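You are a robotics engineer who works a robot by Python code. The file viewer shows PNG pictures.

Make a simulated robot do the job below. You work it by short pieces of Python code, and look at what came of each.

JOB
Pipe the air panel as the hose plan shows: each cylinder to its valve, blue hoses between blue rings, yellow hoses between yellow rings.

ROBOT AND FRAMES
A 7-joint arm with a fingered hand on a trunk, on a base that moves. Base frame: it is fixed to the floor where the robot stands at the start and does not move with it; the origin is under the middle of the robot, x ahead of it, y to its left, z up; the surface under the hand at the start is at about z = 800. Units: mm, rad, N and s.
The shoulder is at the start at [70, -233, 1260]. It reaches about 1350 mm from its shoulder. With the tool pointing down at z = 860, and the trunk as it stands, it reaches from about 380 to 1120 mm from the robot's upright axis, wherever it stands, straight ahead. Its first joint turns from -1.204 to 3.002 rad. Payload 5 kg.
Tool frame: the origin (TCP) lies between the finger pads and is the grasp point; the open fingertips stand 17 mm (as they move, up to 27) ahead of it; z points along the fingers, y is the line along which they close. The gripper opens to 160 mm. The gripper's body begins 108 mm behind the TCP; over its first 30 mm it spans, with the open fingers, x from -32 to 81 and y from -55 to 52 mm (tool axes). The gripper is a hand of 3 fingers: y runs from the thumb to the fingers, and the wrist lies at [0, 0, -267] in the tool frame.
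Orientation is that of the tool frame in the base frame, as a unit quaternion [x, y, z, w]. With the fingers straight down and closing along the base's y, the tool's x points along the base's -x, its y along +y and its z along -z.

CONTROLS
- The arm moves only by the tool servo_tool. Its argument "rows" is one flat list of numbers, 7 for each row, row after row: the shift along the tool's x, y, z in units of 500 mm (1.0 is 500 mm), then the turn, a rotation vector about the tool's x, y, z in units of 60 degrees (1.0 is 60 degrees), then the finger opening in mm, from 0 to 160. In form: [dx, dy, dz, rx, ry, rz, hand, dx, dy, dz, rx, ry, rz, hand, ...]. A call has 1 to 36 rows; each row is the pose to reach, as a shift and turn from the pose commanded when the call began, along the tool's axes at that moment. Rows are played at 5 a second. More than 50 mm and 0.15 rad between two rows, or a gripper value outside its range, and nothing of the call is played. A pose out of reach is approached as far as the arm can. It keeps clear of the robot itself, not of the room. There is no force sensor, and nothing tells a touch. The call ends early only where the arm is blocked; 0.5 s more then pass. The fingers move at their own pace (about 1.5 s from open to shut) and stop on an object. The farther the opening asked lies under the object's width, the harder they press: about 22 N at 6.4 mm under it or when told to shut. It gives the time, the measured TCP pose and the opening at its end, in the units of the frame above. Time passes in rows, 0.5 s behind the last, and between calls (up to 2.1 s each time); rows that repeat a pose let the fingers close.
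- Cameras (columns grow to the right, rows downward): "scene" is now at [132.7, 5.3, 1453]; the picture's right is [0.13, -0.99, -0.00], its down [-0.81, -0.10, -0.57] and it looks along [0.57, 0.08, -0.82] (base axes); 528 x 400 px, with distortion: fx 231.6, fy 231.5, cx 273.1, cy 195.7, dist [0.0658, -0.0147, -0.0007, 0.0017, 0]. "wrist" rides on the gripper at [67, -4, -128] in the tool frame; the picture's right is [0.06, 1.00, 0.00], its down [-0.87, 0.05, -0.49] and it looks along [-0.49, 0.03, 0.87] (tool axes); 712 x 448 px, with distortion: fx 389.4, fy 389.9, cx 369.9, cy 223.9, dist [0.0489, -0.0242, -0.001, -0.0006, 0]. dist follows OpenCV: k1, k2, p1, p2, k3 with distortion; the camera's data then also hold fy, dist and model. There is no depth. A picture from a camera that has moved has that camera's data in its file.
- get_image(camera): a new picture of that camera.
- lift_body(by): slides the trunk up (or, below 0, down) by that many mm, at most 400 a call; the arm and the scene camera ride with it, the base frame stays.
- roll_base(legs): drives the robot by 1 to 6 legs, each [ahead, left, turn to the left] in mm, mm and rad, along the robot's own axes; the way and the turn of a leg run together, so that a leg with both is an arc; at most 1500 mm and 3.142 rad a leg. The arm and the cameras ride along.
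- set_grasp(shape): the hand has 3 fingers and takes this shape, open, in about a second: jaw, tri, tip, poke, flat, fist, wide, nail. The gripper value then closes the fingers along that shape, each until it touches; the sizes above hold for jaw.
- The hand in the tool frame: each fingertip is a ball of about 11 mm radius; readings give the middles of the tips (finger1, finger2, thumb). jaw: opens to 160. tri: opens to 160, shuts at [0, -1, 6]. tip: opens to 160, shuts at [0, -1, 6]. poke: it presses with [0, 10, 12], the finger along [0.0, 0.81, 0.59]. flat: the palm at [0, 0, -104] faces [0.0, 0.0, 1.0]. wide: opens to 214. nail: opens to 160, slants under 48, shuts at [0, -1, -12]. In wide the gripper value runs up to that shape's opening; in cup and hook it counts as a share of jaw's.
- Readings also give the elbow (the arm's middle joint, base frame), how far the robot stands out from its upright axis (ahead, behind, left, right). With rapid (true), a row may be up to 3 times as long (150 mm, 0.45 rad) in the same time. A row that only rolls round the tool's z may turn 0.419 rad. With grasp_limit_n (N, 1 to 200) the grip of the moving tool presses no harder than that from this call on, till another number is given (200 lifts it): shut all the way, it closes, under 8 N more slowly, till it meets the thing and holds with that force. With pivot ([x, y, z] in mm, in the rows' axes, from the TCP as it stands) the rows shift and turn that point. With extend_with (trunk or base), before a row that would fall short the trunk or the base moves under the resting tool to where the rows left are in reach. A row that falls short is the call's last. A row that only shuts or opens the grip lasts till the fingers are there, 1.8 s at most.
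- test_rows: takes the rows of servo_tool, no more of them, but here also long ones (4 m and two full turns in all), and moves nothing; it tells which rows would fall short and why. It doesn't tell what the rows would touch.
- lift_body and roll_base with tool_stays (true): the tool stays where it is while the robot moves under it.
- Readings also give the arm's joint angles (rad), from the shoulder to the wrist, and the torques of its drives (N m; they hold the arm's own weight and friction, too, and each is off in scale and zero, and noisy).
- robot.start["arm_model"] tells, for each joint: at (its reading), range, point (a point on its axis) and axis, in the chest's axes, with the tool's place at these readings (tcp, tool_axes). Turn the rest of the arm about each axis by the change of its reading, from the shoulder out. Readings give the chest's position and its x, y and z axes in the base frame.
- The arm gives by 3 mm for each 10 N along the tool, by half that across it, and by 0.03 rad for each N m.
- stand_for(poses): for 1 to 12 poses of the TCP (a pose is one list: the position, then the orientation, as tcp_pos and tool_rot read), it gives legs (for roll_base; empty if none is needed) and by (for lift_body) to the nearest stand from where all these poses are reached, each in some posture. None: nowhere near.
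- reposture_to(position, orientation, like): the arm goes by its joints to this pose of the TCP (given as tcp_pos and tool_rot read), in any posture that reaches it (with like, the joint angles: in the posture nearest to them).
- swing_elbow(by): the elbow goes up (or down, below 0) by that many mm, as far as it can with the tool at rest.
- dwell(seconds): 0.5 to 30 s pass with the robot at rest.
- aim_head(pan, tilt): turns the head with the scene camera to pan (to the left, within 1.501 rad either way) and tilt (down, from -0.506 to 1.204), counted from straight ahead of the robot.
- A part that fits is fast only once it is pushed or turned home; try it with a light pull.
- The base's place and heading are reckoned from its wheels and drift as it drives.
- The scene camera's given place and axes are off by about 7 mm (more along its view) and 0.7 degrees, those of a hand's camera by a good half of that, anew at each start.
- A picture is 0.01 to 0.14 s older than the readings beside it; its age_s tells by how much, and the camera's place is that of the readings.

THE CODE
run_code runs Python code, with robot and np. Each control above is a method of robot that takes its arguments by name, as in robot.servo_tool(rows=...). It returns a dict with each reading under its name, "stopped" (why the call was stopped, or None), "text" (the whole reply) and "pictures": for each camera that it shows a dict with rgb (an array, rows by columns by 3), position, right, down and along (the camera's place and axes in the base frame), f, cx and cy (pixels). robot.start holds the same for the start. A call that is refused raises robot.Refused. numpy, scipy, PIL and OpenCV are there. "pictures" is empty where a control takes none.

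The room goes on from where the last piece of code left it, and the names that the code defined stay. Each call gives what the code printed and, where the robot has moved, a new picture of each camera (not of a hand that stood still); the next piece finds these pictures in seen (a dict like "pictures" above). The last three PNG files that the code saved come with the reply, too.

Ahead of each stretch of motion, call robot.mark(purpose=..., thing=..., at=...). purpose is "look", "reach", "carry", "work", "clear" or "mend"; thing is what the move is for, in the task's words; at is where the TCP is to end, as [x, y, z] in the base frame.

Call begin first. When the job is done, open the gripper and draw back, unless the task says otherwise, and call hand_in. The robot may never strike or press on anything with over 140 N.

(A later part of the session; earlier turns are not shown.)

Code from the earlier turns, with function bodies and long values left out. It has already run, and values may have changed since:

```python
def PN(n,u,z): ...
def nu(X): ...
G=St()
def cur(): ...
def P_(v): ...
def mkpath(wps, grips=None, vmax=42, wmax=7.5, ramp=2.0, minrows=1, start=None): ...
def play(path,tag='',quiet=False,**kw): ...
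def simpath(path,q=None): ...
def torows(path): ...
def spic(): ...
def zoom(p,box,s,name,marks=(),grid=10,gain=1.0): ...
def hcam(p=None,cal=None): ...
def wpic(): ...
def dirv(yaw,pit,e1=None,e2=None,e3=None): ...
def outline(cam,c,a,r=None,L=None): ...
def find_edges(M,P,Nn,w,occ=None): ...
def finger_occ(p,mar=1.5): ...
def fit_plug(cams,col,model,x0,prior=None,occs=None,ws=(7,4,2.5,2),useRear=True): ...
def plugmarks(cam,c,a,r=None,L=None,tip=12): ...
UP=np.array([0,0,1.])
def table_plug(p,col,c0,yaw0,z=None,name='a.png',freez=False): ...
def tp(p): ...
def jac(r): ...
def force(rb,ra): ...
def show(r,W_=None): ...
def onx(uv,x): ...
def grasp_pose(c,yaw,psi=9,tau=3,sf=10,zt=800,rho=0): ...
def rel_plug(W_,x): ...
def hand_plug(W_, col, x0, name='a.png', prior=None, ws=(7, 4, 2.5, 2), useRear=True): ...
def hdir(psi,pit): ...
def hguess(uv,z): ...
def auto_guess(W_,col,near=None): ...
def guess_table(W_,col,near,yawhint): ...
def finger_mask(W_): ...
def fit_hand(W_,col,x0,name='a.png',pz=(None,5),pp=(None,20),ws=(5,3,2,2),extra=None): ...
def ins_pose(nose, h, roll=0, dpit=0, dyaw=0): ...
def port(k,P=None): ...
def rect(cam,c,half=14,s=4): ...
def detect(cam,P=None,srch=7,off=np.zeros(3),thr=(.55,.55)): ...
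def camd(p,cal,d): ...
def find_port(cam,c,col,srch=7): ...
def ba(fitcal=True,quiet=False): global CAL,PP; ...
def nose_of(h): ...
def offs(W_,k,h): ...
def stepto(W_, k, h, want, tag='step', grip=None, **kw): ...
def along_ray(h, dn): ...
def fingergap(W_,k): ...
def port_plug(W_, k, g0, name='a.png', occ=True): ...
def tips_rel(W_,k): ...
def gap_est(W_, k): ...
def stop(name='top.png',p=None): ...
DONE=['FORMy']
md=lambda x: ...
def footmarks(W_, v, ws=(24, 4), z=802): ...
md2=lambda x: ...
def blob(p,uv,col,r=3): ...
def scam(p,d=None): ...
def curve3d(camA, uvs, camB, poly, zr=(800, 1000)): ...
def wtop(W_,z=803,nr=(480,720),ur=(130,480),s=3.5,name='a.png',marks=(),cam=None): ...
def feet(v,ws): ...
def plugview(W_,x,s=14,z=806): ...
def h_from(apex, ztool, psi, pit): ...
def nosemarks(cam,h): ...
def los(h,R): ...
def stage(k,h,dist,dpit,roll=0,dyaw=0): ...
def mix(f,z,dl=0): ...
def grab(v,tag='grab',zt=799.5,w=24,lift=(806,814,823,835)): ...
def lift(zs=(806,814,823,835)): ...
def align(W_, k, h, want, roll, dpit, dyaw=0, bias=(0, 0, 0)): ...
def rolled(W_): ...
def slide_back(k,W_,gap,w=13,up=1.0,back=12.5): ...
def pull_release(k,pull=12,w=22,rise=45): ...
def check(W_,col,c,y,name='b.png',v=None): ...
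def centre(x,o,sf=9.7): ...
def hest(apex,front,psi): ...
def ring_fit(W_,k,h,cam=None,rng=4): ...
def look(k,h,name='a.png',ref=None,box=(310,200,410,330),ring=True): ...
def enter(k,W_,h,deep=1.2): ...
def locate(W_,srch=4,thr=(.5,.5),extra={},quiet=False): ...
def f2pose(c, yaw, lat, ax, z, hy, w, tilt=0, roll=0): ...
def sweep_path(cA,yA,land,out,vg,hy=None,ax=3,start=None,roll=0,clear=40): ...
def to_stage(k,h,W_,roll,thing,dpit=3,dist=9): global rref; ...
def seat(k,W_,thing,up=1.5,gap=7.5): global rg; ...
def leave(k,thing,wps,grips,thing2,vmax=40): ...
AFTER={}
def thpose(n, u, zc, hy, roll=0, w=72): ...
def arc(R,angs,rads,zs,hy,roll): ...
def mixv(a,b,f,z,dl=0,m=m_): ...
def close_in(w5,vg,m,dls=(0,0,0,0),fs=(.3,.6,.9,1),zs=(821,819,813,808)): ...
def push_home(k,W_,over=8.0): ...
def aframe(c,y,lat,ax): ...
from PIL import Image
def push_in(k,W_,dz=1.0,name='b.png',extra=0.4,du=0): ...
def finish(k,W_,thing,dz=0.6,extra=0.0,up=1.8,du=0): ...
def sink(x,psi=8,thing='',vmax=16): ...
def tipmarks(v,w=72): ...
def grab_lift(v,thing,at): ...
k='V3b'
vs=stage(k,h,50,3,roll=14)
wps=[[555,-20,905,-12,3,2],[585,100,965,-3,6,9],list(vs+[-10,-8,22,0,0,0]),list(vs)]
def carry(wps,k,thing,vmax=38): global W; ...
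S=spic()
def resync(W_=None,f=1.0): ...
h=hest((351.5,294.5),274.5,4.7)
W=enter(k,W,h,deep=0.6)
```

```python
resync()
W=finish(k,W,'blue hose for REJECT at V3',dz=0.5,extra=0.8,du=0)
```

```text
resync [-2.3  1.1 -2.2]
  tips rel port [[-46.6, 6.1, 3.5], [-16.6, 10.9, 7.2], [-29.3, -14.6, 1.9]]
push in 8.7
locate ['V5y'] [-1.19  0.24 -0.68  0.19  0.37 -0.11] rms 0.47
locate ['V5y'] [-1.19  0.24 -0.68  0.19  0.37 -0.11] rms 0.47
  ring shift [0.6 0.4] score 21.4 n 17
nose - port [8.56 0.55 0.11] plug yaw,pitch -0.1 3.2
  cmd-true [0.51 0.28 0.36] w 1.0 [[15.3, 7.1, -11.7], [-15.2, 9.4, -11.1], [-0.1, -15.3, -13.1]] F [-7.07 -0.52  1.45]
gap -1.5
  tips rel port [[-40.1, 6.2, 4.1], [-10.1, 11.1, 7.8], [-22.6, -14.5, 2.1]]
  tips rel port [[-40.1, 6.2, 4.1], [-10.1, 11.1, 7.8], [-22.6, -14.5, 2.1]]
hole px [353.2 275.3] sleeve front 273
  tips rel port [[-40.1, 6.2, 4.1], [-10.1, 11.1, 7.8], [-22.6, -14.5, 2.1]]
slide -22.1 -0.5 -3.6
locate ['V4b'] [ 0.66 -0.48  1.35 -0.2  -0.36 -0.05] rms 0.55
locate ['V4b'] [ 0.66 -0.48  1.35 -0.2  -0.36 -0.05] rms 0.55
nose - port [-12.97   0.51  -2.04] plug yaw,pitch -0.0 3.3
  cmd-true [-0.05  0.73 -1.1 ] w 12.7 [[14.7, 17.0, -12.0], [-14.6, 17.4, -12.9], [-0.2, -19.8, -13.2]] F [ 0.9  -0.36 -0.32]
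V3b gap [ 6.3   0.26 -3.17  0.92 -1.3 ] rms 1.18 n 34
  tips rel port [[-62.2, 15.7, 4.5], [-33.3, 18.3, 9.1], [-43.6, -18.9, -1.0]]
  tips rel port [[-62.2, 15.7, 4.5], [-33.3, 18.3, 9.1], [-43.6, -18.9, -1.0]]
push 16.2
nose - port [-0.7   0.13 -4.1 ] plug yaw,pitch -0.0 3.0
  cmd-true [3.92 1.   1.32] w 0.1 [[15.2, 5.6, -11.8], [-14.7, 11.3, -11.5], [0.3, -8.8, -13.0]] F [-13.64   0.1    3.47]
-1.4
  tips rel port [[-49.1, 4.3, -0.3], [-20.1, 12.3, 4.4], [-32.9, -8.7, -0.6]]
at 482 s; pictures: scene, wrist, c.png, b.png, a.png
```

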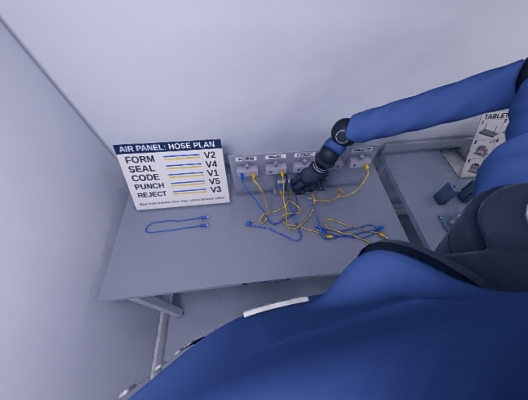

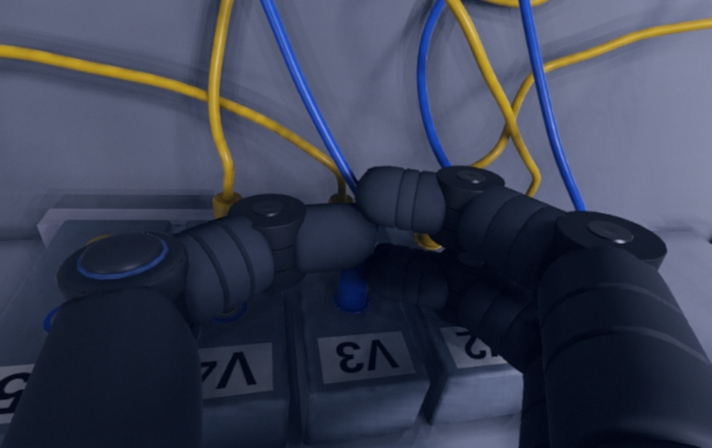

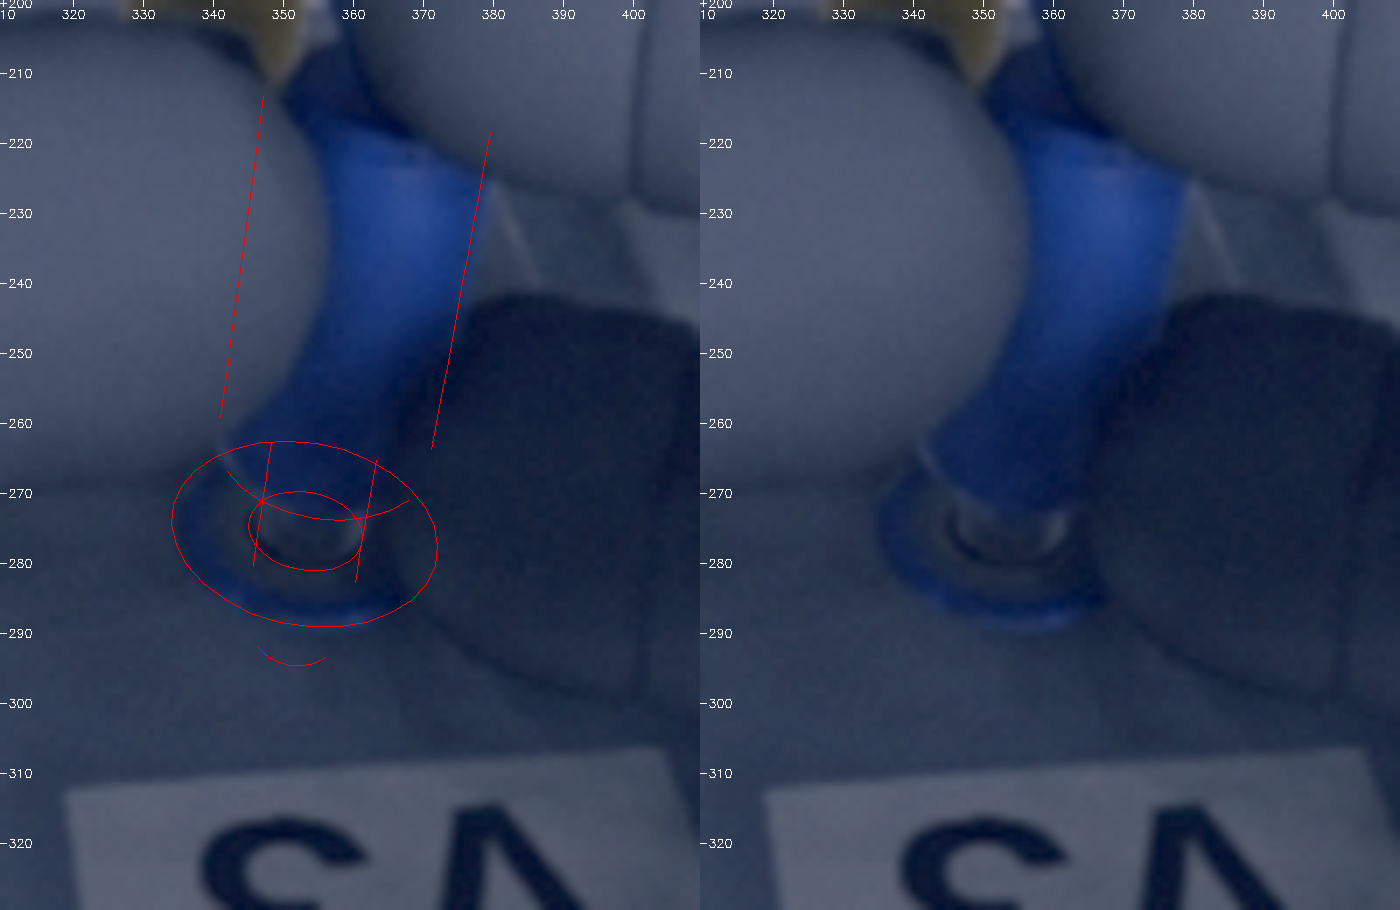

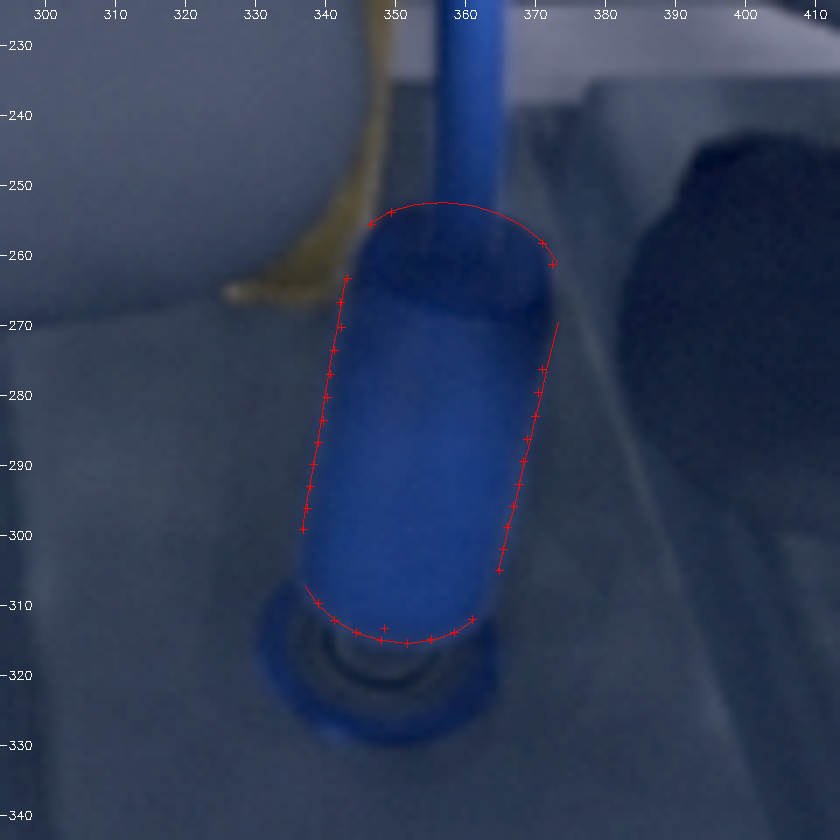

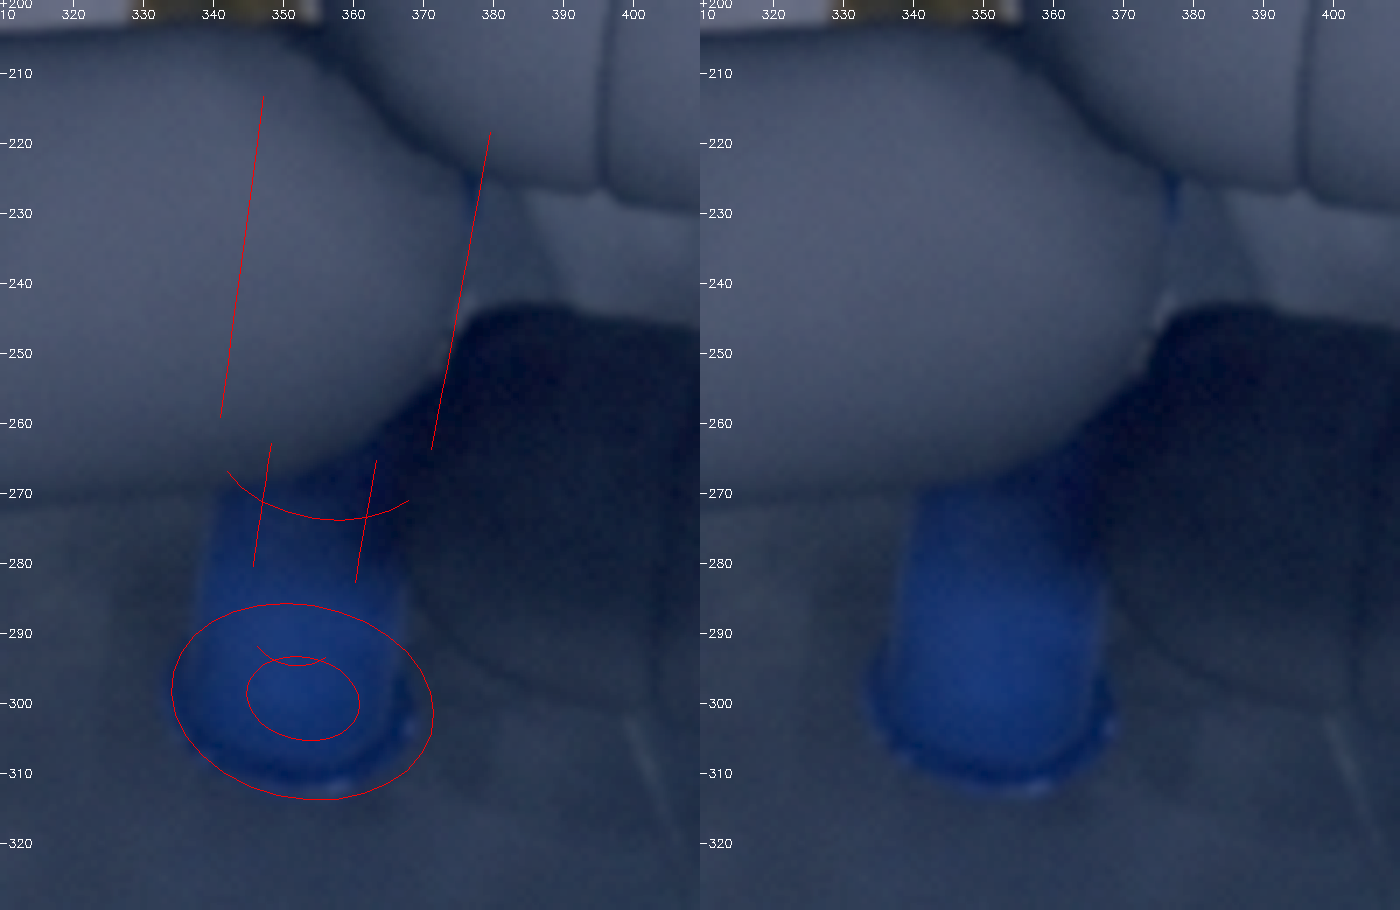

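```python
DONE.append(k)
S=spic();wtop(S,805,(330,640),(-200,260),3,'top.png',cam=scam(S));
```

```text
at 482 s; pictures: top.png
```

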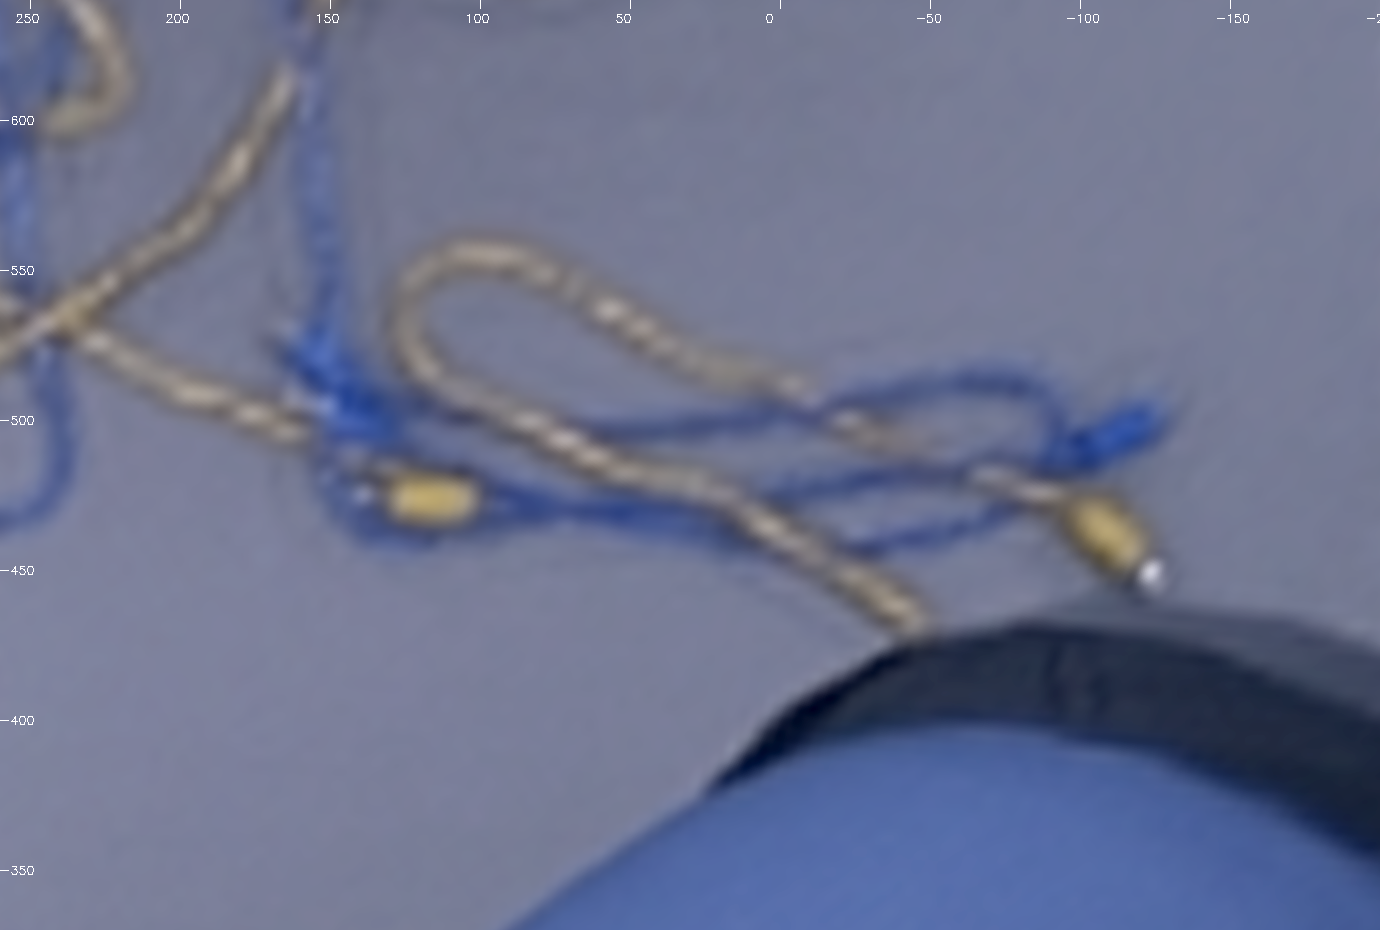

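```python
vl=[500,-62,895,-40,0,0]
wps=[[600,150,975,-3,5,8],[525,10,945,-30,1,2],vl]
r0=leave('V3b','blue hose for REJECT at V3',wps,[36,60,72],'blue hose for REJECT, second plug')
W=wpic();wtop(W,806,(360,600),(-190,70),5,'b.png');print(gap_est(AFTER['V3b'],'V3b'))
```

```text
11
  ok [ 0.95  1.59 -1.74  2.05 -0.84 -0.32  1.37] elbow [ 304.41 -324.69 1530.73]
V3b gap [-1.65 -1.54  4.89  0.05  0.04] rms 0.59 n 18
t 487.0 nuz [502.93 -63.43 894.4 ] ytr [-39.62   0.21  -0.14] w 72.2 tips [[14.6, 46.3, 5.9], [-14.7, 46.9, 6.0], [0.1, -48.3, 5.6]] stopped None
   q [1.269, 1.595, -2.042, 2.063, -0.86, -0.342, 1.37] tau [9.42, 14.88, 13.25, 1.1, 0.17, 0.53, -0.35] elbow [ 298.67 -324.32 1529.7 ] trunk [-942.0, -3.0]
   err nuz [ 2.93 -1.43 -0.6 ] ang [ 0.38  0.21 -0.14]
-1.3
at 487 s; pictures: scene, wrist, a.png, b.png
```

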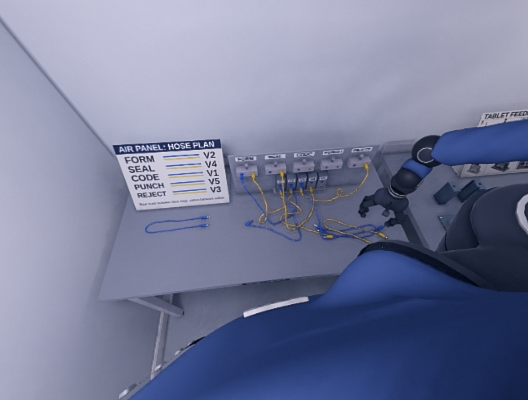

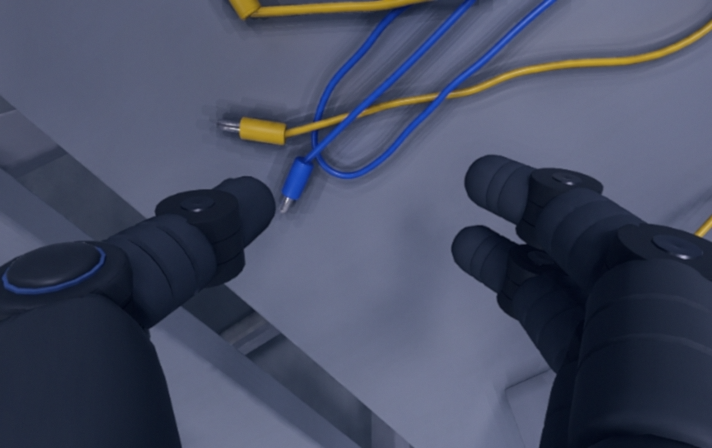

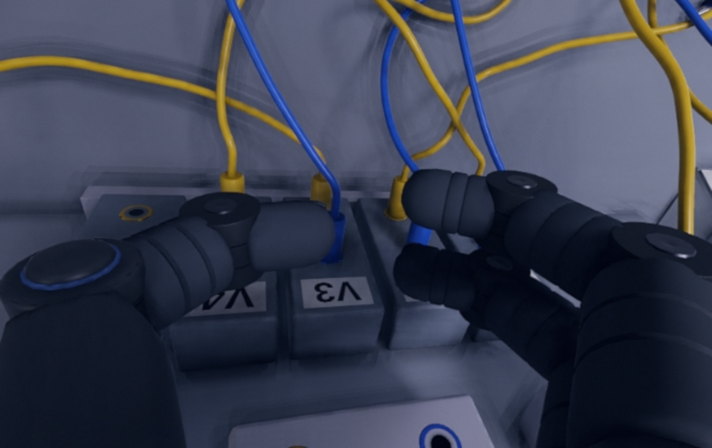

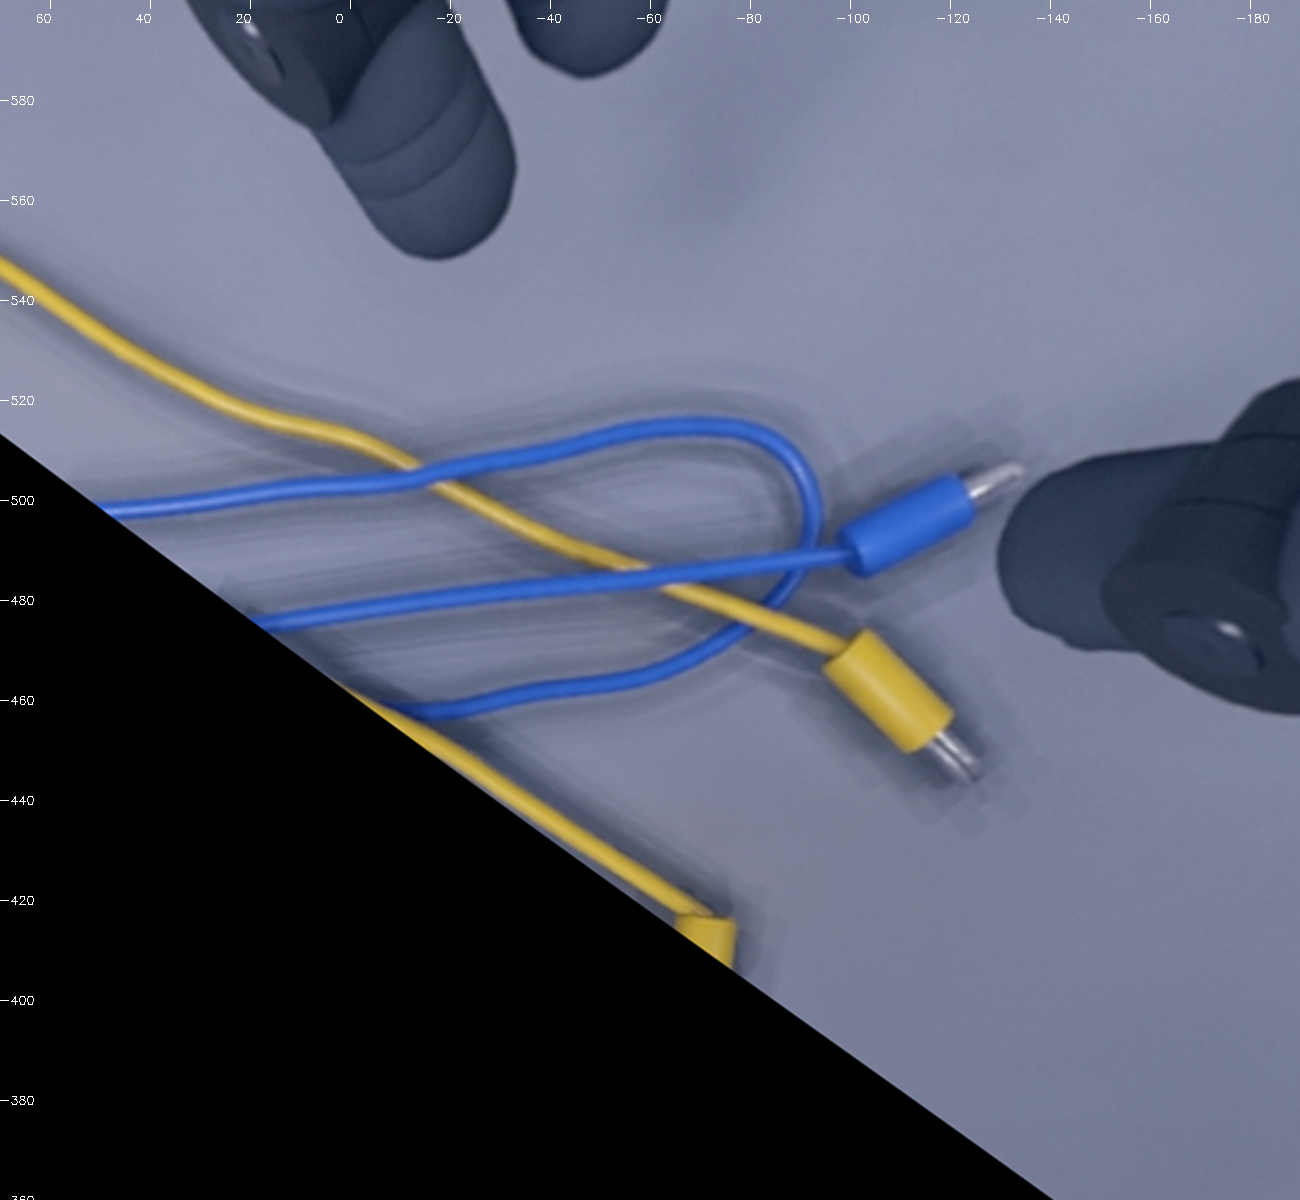

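```python
xa=table_plug(W,'b',(495,-111.5),-62,name=None)
resync(f=.6)
pts=[(479,-122,838),(480.5,-121.5,815),(490,-116.5,814),(506,-112.5,814),(531,-103.5,814)]
wl=[thpose(n,u,z,-38,5) for n,u,z in pts]
p=mkpath(wl[:2],[72,72],vmax=18,ramp=1.2,wmax=6);p2=mkpath(wl[2:],[72]*3,vmax=11,ramp=1,start=wl[1])
simpath(np.vstack([p,p2]));print(len(p),len(p2))
robot.mark(purpose='reach',thing='blue hose for REJECT, second plug: slide it clear',at=list(P_(wl[-1])))
play(np.vstack([p,p2]),'slide plug clear')
W=wpic();wtop(W,806,(420,640),(-190,50),5,'b.png');
```

```text
plug [ 494.71 -110.72  -63.06  805.8    -0.15] rms 0.48 n 37
resync [ 1.8 -0.9 -0.4]
  ok [ 0.88  1.48 -1.75  1.85 -0.65 -0.24  1.23] elbow [ 342.59 -307.96 1490.93]
6 6
t 489.7 nuz [559.01 -66.35 822.5 ] ytr [-37.82   0.25   4.83] w 72.1 tips [[14.4, 46.7, 6.7], [-15.0, 46.6, 5.4], [0.1, -48.3, 5.6]] stopped None
   q [1.169, 1.487, -2.061, 1.874, -0.627, -0.25, 1.246] tau [13.93, 19.51, 10.82, -1.19, 0.65, 0.29, -0.53] elbow [ 349.08 -300.62 1507.2 ] trunk [-942.0, -3.0]
   err nuz [-1.21 -0.26  0.33] ang [ 0.18  0.25 -0.17]
at 490 s; pictures: scene, wrist, b.png
```

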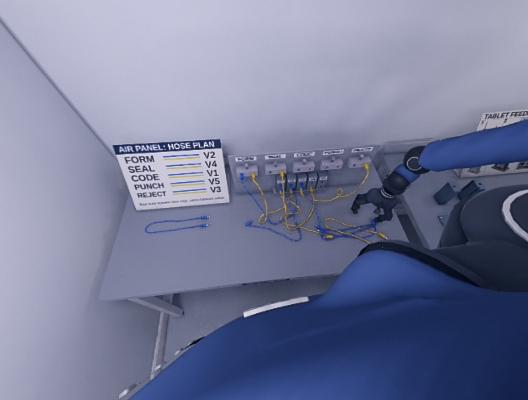

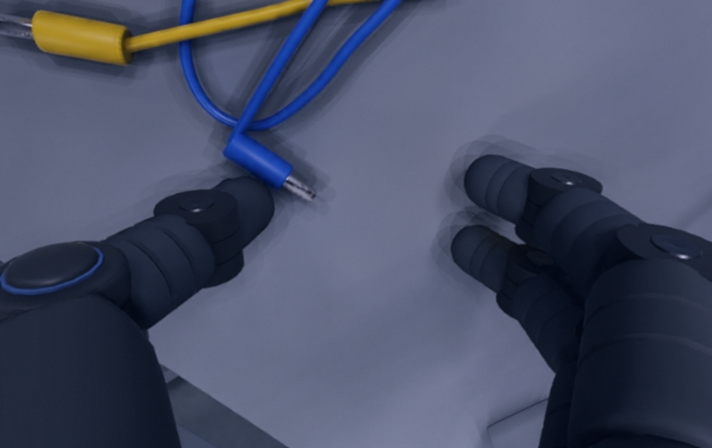

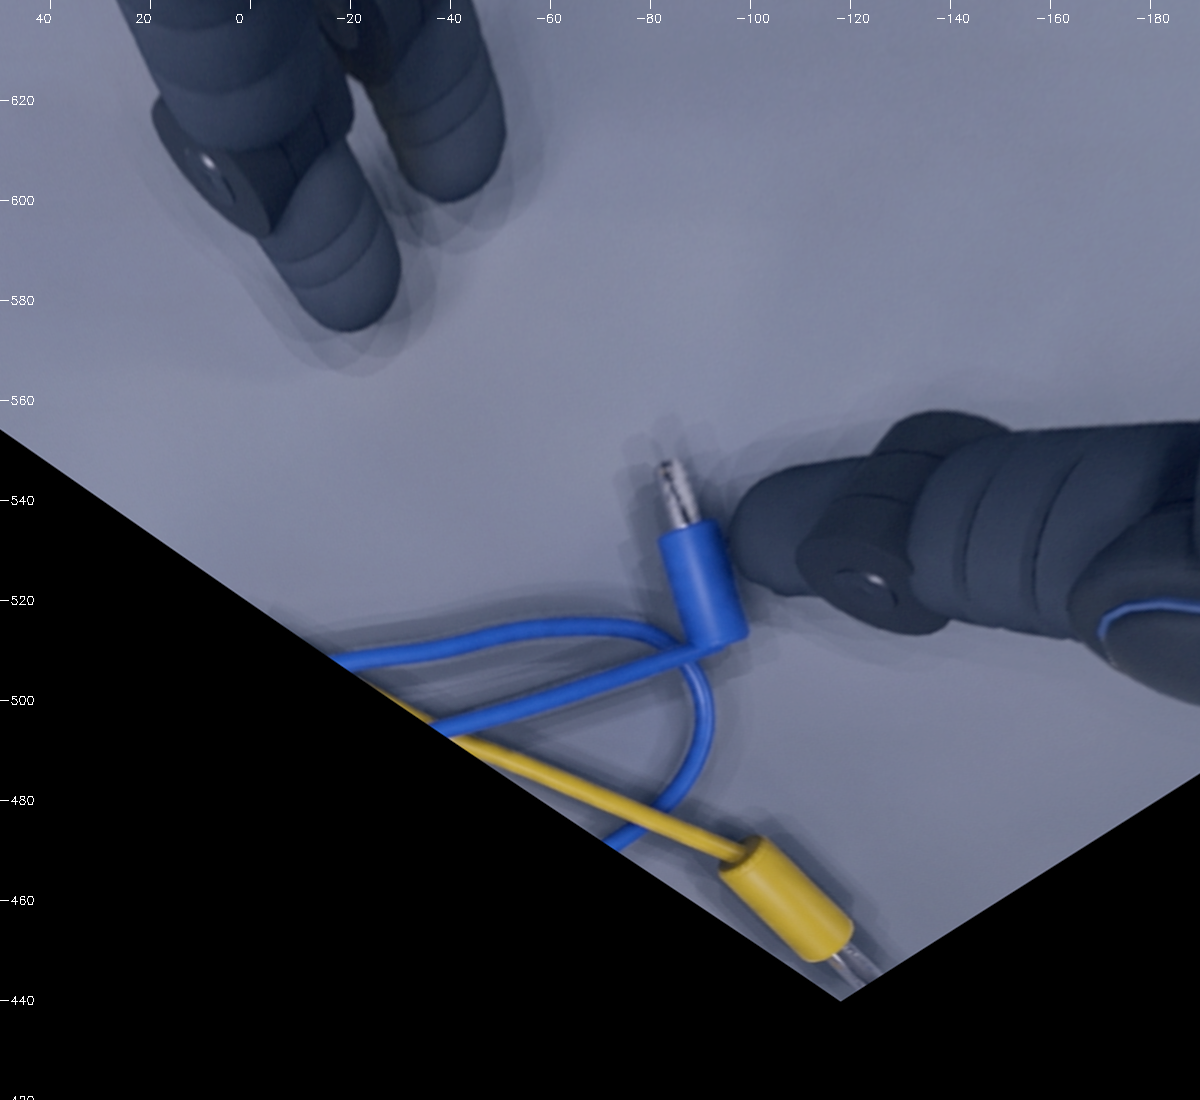

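```python
pts=[(516,-113,816),(497,-110,817),(494.5,-101,816),(505,-98,814.5),(520,-96,814),(537,-93,814)]
wl=[thpose(n,u,z,-38,5) for n,u,z in pts]
p=mkpath(wl,[72]*len(wl),vmax=11,ramp=1)
robot.mark(purpose='mend',thing='blue hose for REJECT, second plug: slide it clear',at=list(P_(wl[-1])))
play(p,'slide plug clear')
W=wpic();wtop(W,806,(420,640),(-190,50),5,'b.png');
```

```text
t 492.2 nuz [564.74 -56.63 823.  ] ytr [-37.82   0.25   4.83] w 72.1 tips [[14.4, 46.7, 6.7], [-15.0, 46.6, 5.4], [0.1, -48.3, 5.6]] stopped None
   q [1.232, 1.468, -2.122, 1.876, -0.627, -0.255, 1.267] tau [15.1, 17.61, 11.6, -2.09, 0.58, 0.34, -0.35] elbow [ 359.79 -295.2  1502.7 ] trunk [-942.0, -3.0]
   err nuz [-1.49 -1.03  0.83] ang [ 0.18  0.25 -0.17]
at 492 s; pictures: scene, wrist, b.png
```

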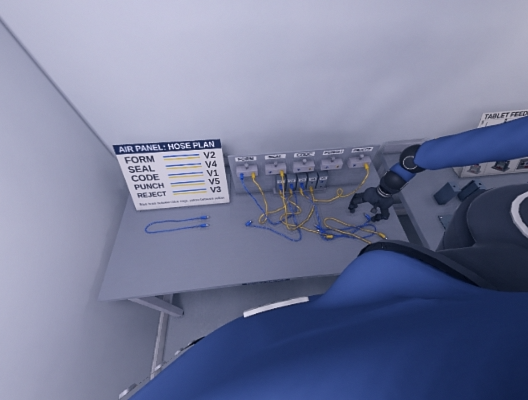

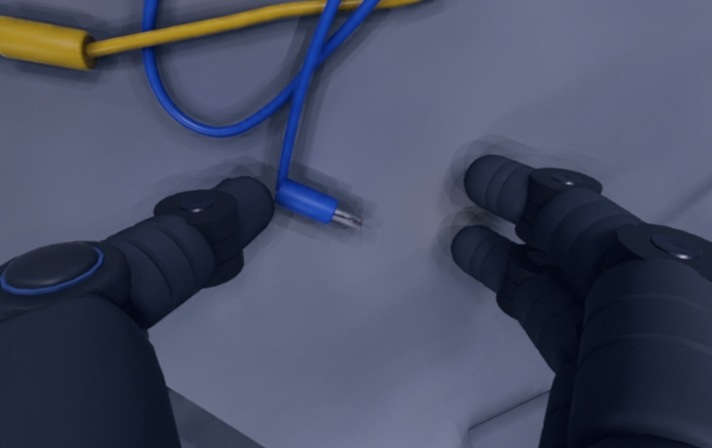

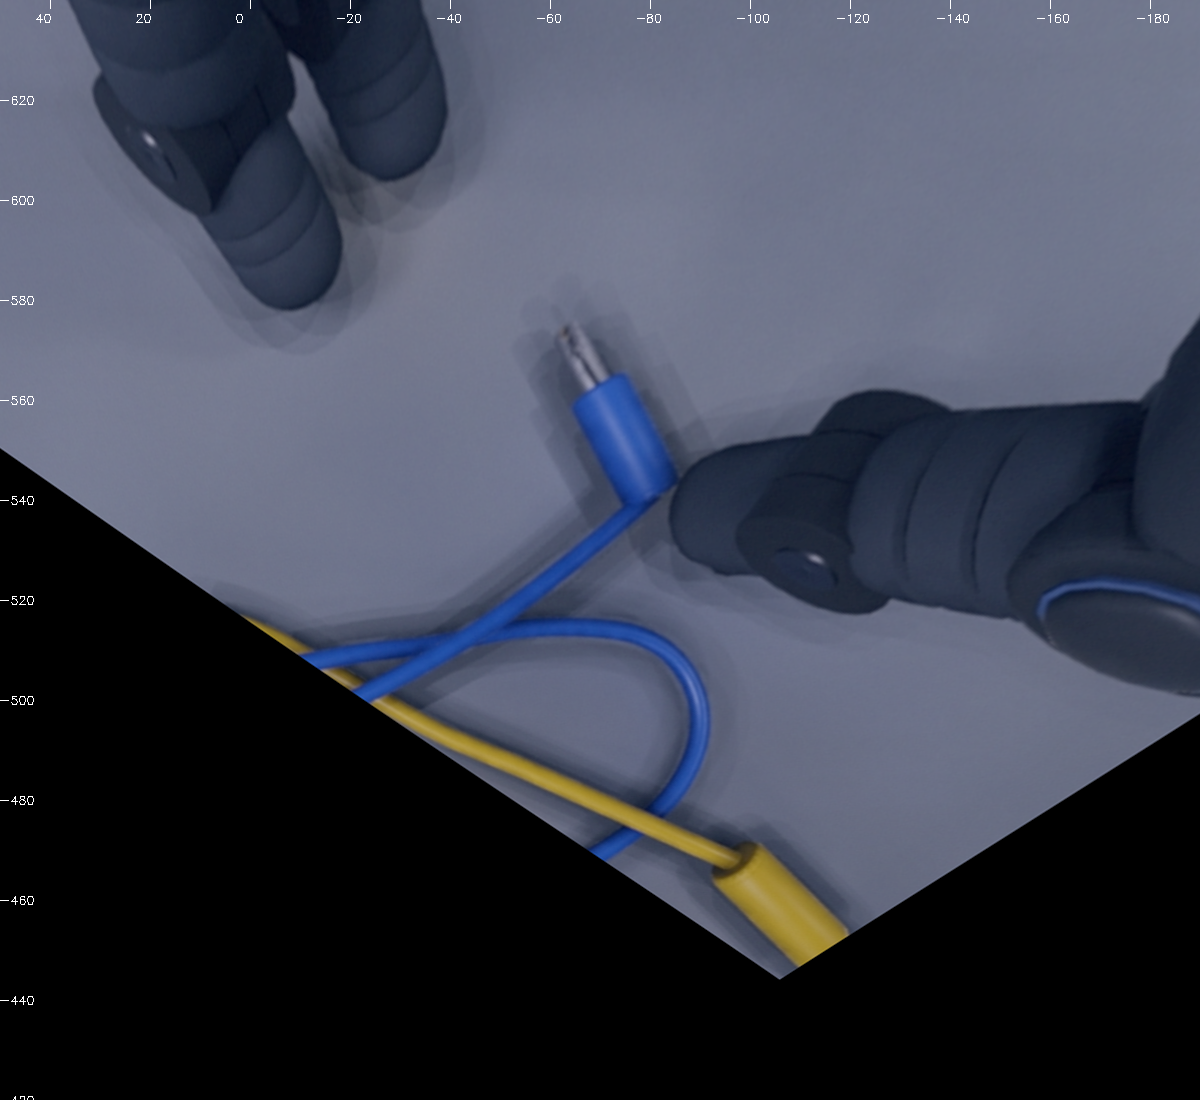

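```python
x=table_plug(W,'b',(552,-74.5),26,name=None)
Rr=np.array(x[:2])-12*np.array([np.cos(np.radians(x[2])),np.sin(np.radians(x[2]))]);print(Rr)
def farc(Rr,angs,rads,zs,hys,rolls): return [f2pose(Rr+r_*np.array([np.cos(np.radians(a)),np.sin(np.radians(a))]),0,0,0,z,hy,72,0,ro) for a,r_,z,hy,ro in zip(angs,rads,zs,hys,rolls)]
wl=farc(Rr,[66,60,40,20,0,-16],[42,30,28,28,28,28],[823,820,820,820,820,820],[-38,-38,-39,-41,-43,-44],[-1,-4,-4,-4,-4,-3])
p=mkpath(wl,[72]*len(wl),vmax=12,ramp=1,wmax=4);print(len(p));simpath(p)
robot.mark(purpose='mend',thing='blue hose for REJECT, second plug: turn it in line',at=list(P_(wl[-1])))
play(p,'turn plug')
W=wpic();wtop(W,806,(420,640),(-190,50),5,'b.png');
```

```text
plug [551.42 -75.23  27.95 805.75   0.15] rms 0.48 n 34
[540.82 -80.85]
10
  ok [ 0.92  1.49 -1.8   1.85 -0.78 -0.27  1.36] elbow [ 340.41 -309.83 1496.1 ]
t 494.8 nuz [ 525.18 -111.8   824.1 ] ytr [-43.64   0.22  -3.22] w 72.1 tips [[14.4, 46.7, 6.7], [-15.0, 46.6, 5.4], [0.1, -48.3, 5.6]] stopped None
   q [1.201, 1.497, -2.093, 1.868, -0.759, -0.279, 1.368] tau [13.37, 16.24, 11.47, -3.39, -0.05, 0.57, -0.51] elbow [ 343.29 -302.85 1508.5 ] trunk [-942.0, -3.0]
   err nuz [ 0.28 -0.47  1.67] ang [ 0.36  0.22 -0.22]
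at 495 s; pictures: scene, wrist, b.png
```

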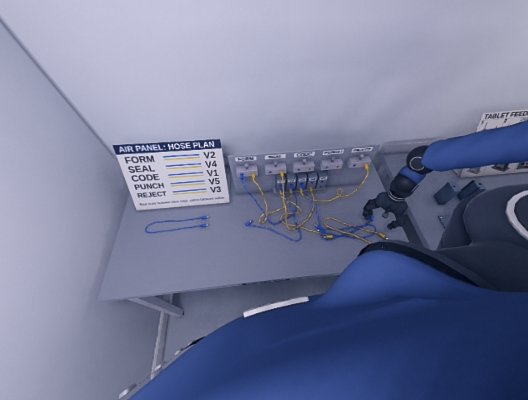

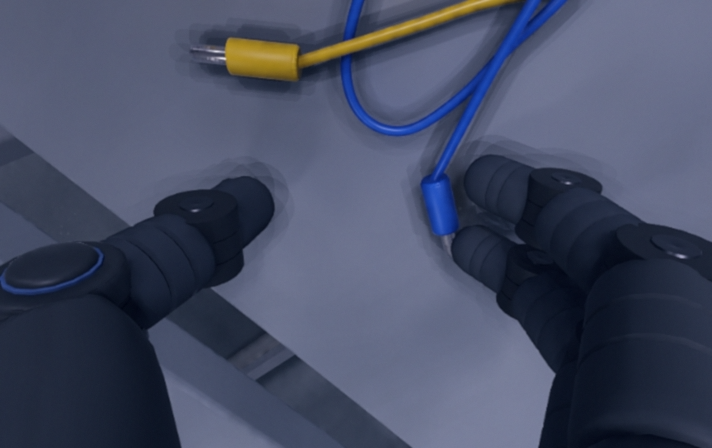

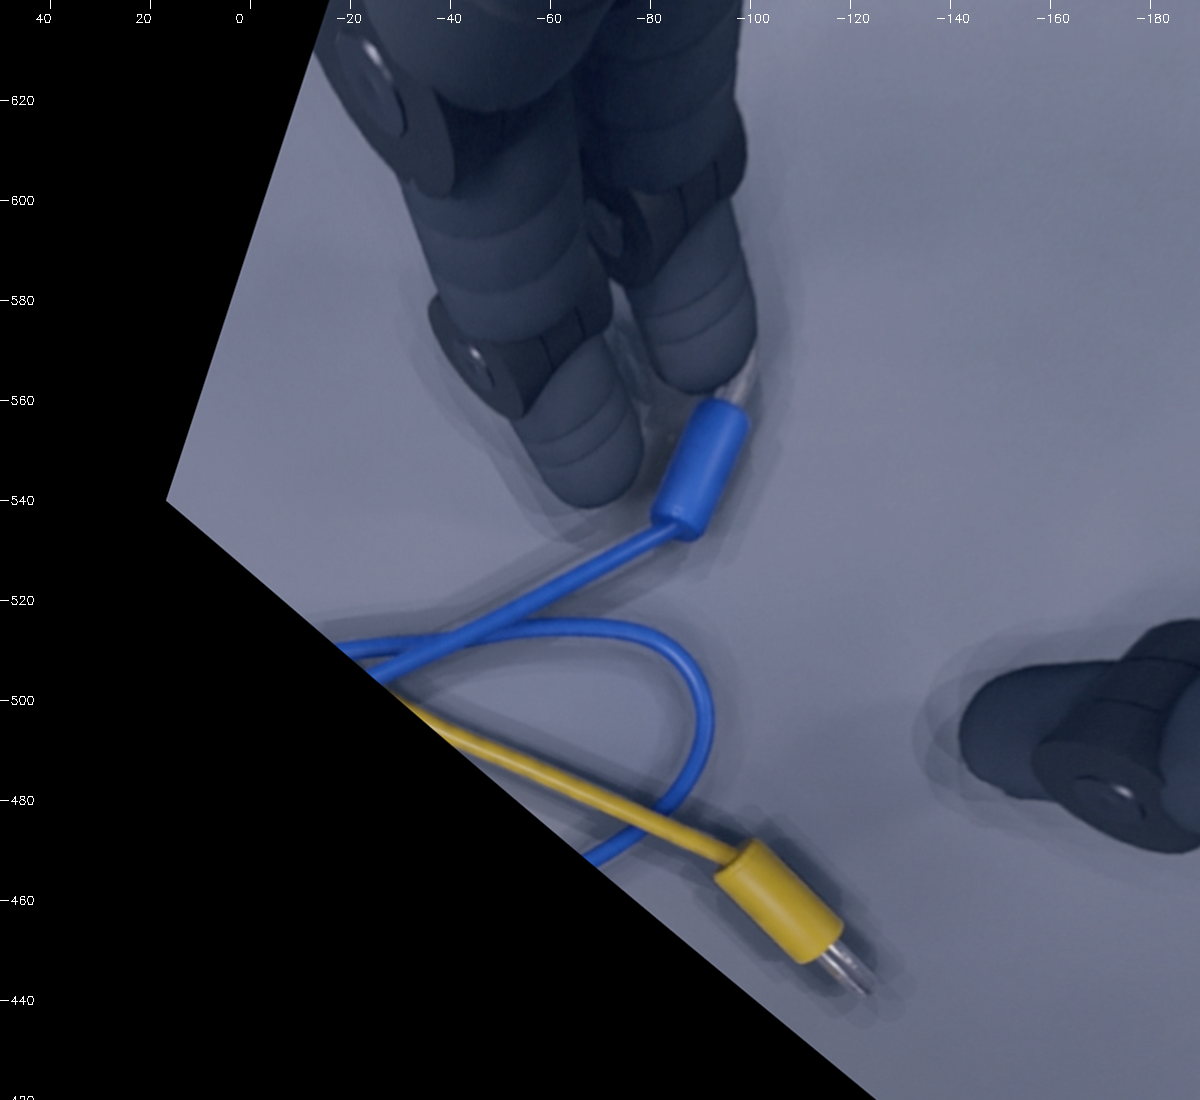

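```python
x=table_plug(W,'b',(546,-90),-24,name=None)
vg=grasp_pose(x[:2],x[2],5,2,9);off=cur()[:3]-tp(W)[:3];vg[:2]+=off[:2]*.4
m=nu(np.cross(UP,dirv(x[2],0)));v0=cur();vg[:2]+=m[:2]*3
p=[]
for f_,z,w_ in zip((.25,.55,.85,1,1,1),(825,825,823,817,810,805),(72,64,50,38,26,26)):
    v=v0+(vg-v0)*f_;v[2]=z;p.append(np.r_[v,w_])
p=np.array(p);print(p.round(1))
robot.mark(purpose='reach',thing='blue hose for REJECT, second plug',at=list(P_(vg)))
play(p,'close in',True)
W=wpic();x2,o=check(W,'b',x[:2],x[2],name=None);print(centre(x2,o,10.3)-cur())
```

```text
plug [545.92 -89.71 -23.29 805.25  -0.29] rms 0.71 n 36
[[ 528.  -104.3  825.   -37.6    0.5   -2.3   72. ]
 [ 531.7  -95.9  825.   -29.9    1.1   -1.4   64. ]
 [ 535.4  -87.5  823.   -22.1    1.7   -0.6   50. ]
 [ 537.2  -83.3  817.   -18.3    2.    -0.2   38. ]
 [ 537.2  -83.3  810.   -18.3    2.    -0.2   26. ]
 [ 537.2  -83.3  805.   -18.3    2.    -0.2   26. ]]
plug [547.9  -92.05 -23.53 804.37  -1.29] rms 1.12 n 36
s,lat,z of f1,f2,thumb [[39.7, 27.0, 16.9], [9.8, 29.6, 17.9], [20.5, -24.7, 19.5]] hand [539.7 -85.1 805.1 -18.    2.1  -0.3]
[-1.44 -1.93  0.    0.    0.    0.  ]
at 496 s; pictures: scene, wrist
```

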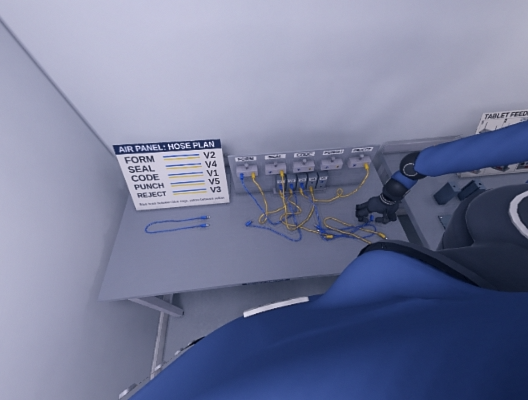

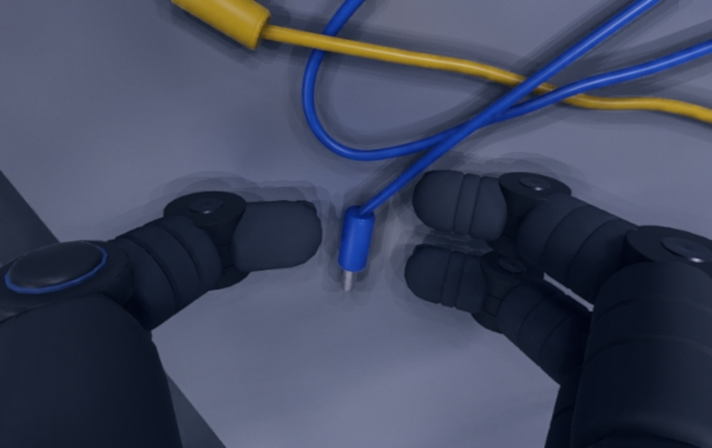

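```python
W=grab_lift(centre(x2,o,10.6),'blue hose to REJECT',PN(*port('REJECTb')))
```

```text
dz -0.4
closed 0.1 [[14.6, 4.4, -11.9], [-15.3, 4.4, -11.3], [-0.5, -20.2, -13.0]] [534.83 -85.68 800.2 ]
0.1 [[14.6, 4.4, -11.9], [-15.3, 4.4, -11.3], [-0.5, -20.2, -13.0]]
at 501 s; pictures: scene, wrist, a.png
```

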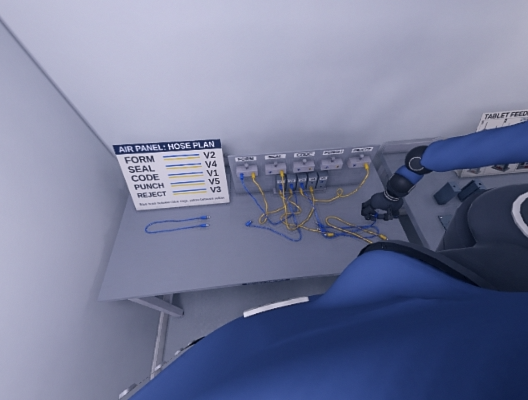

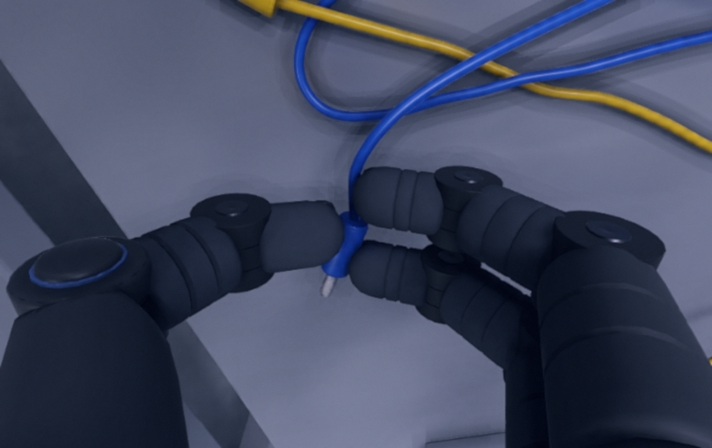

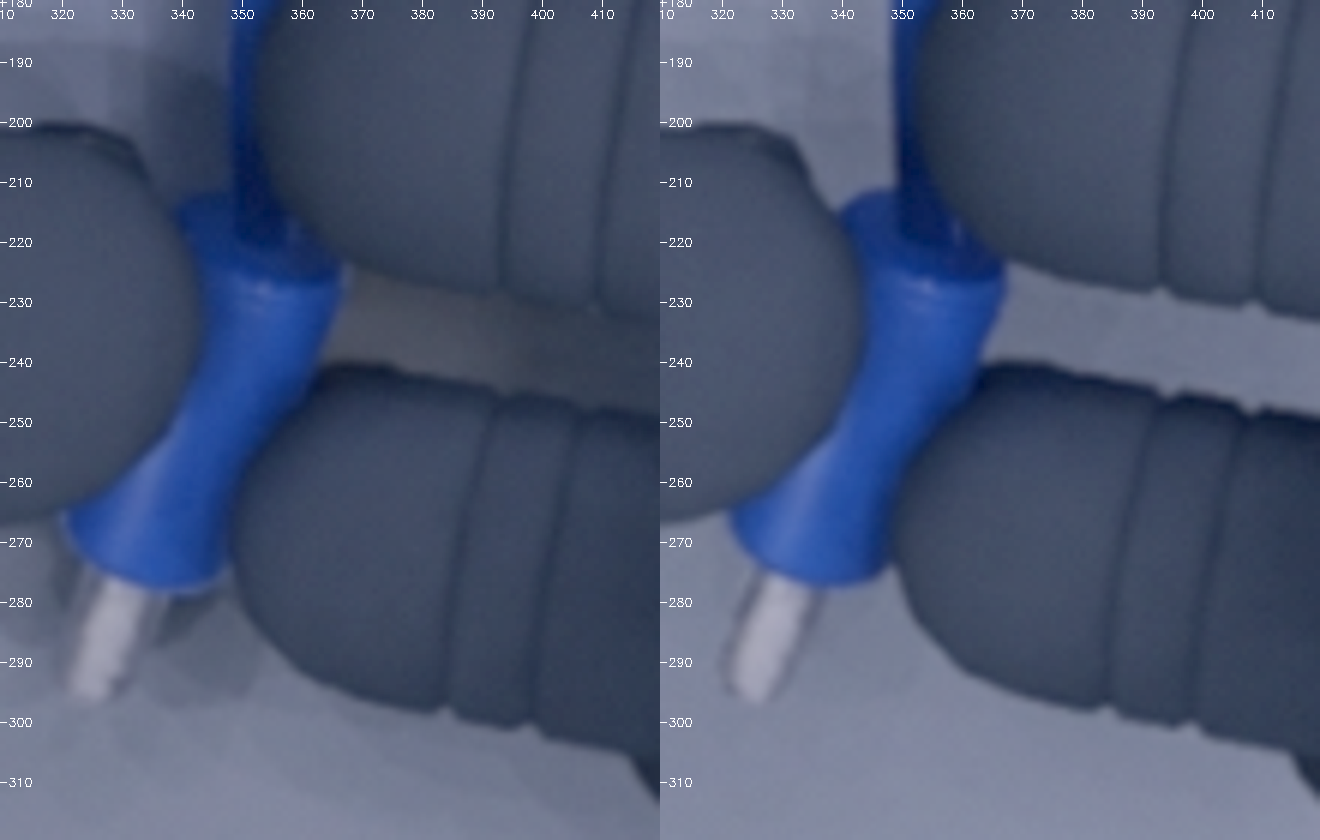

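```python
ims=[]
for ps in (10,13,16):
    h=hest((325.3,297),277.5,ps);ims.append(zoom(W,(305,200,380,310),6,None,nosemarks(hcam(),h),gain=1.5));print(h)
Image.fromarray(np.hstack(ims)).save('a.png')
S=spic();wtop(S,805,(330,640),(-200,260),3,'top.png',cam=scam(S));
```

```text
[ -8.61 -10.76  -5.63  10.     3.6 ]
[-8.92 -9.31 -5.63 13.    3.6 ]
[-9.32 -7.89 -5.63 16.    3.6 ]
at 501 s; pictures: a.png, top.png
```

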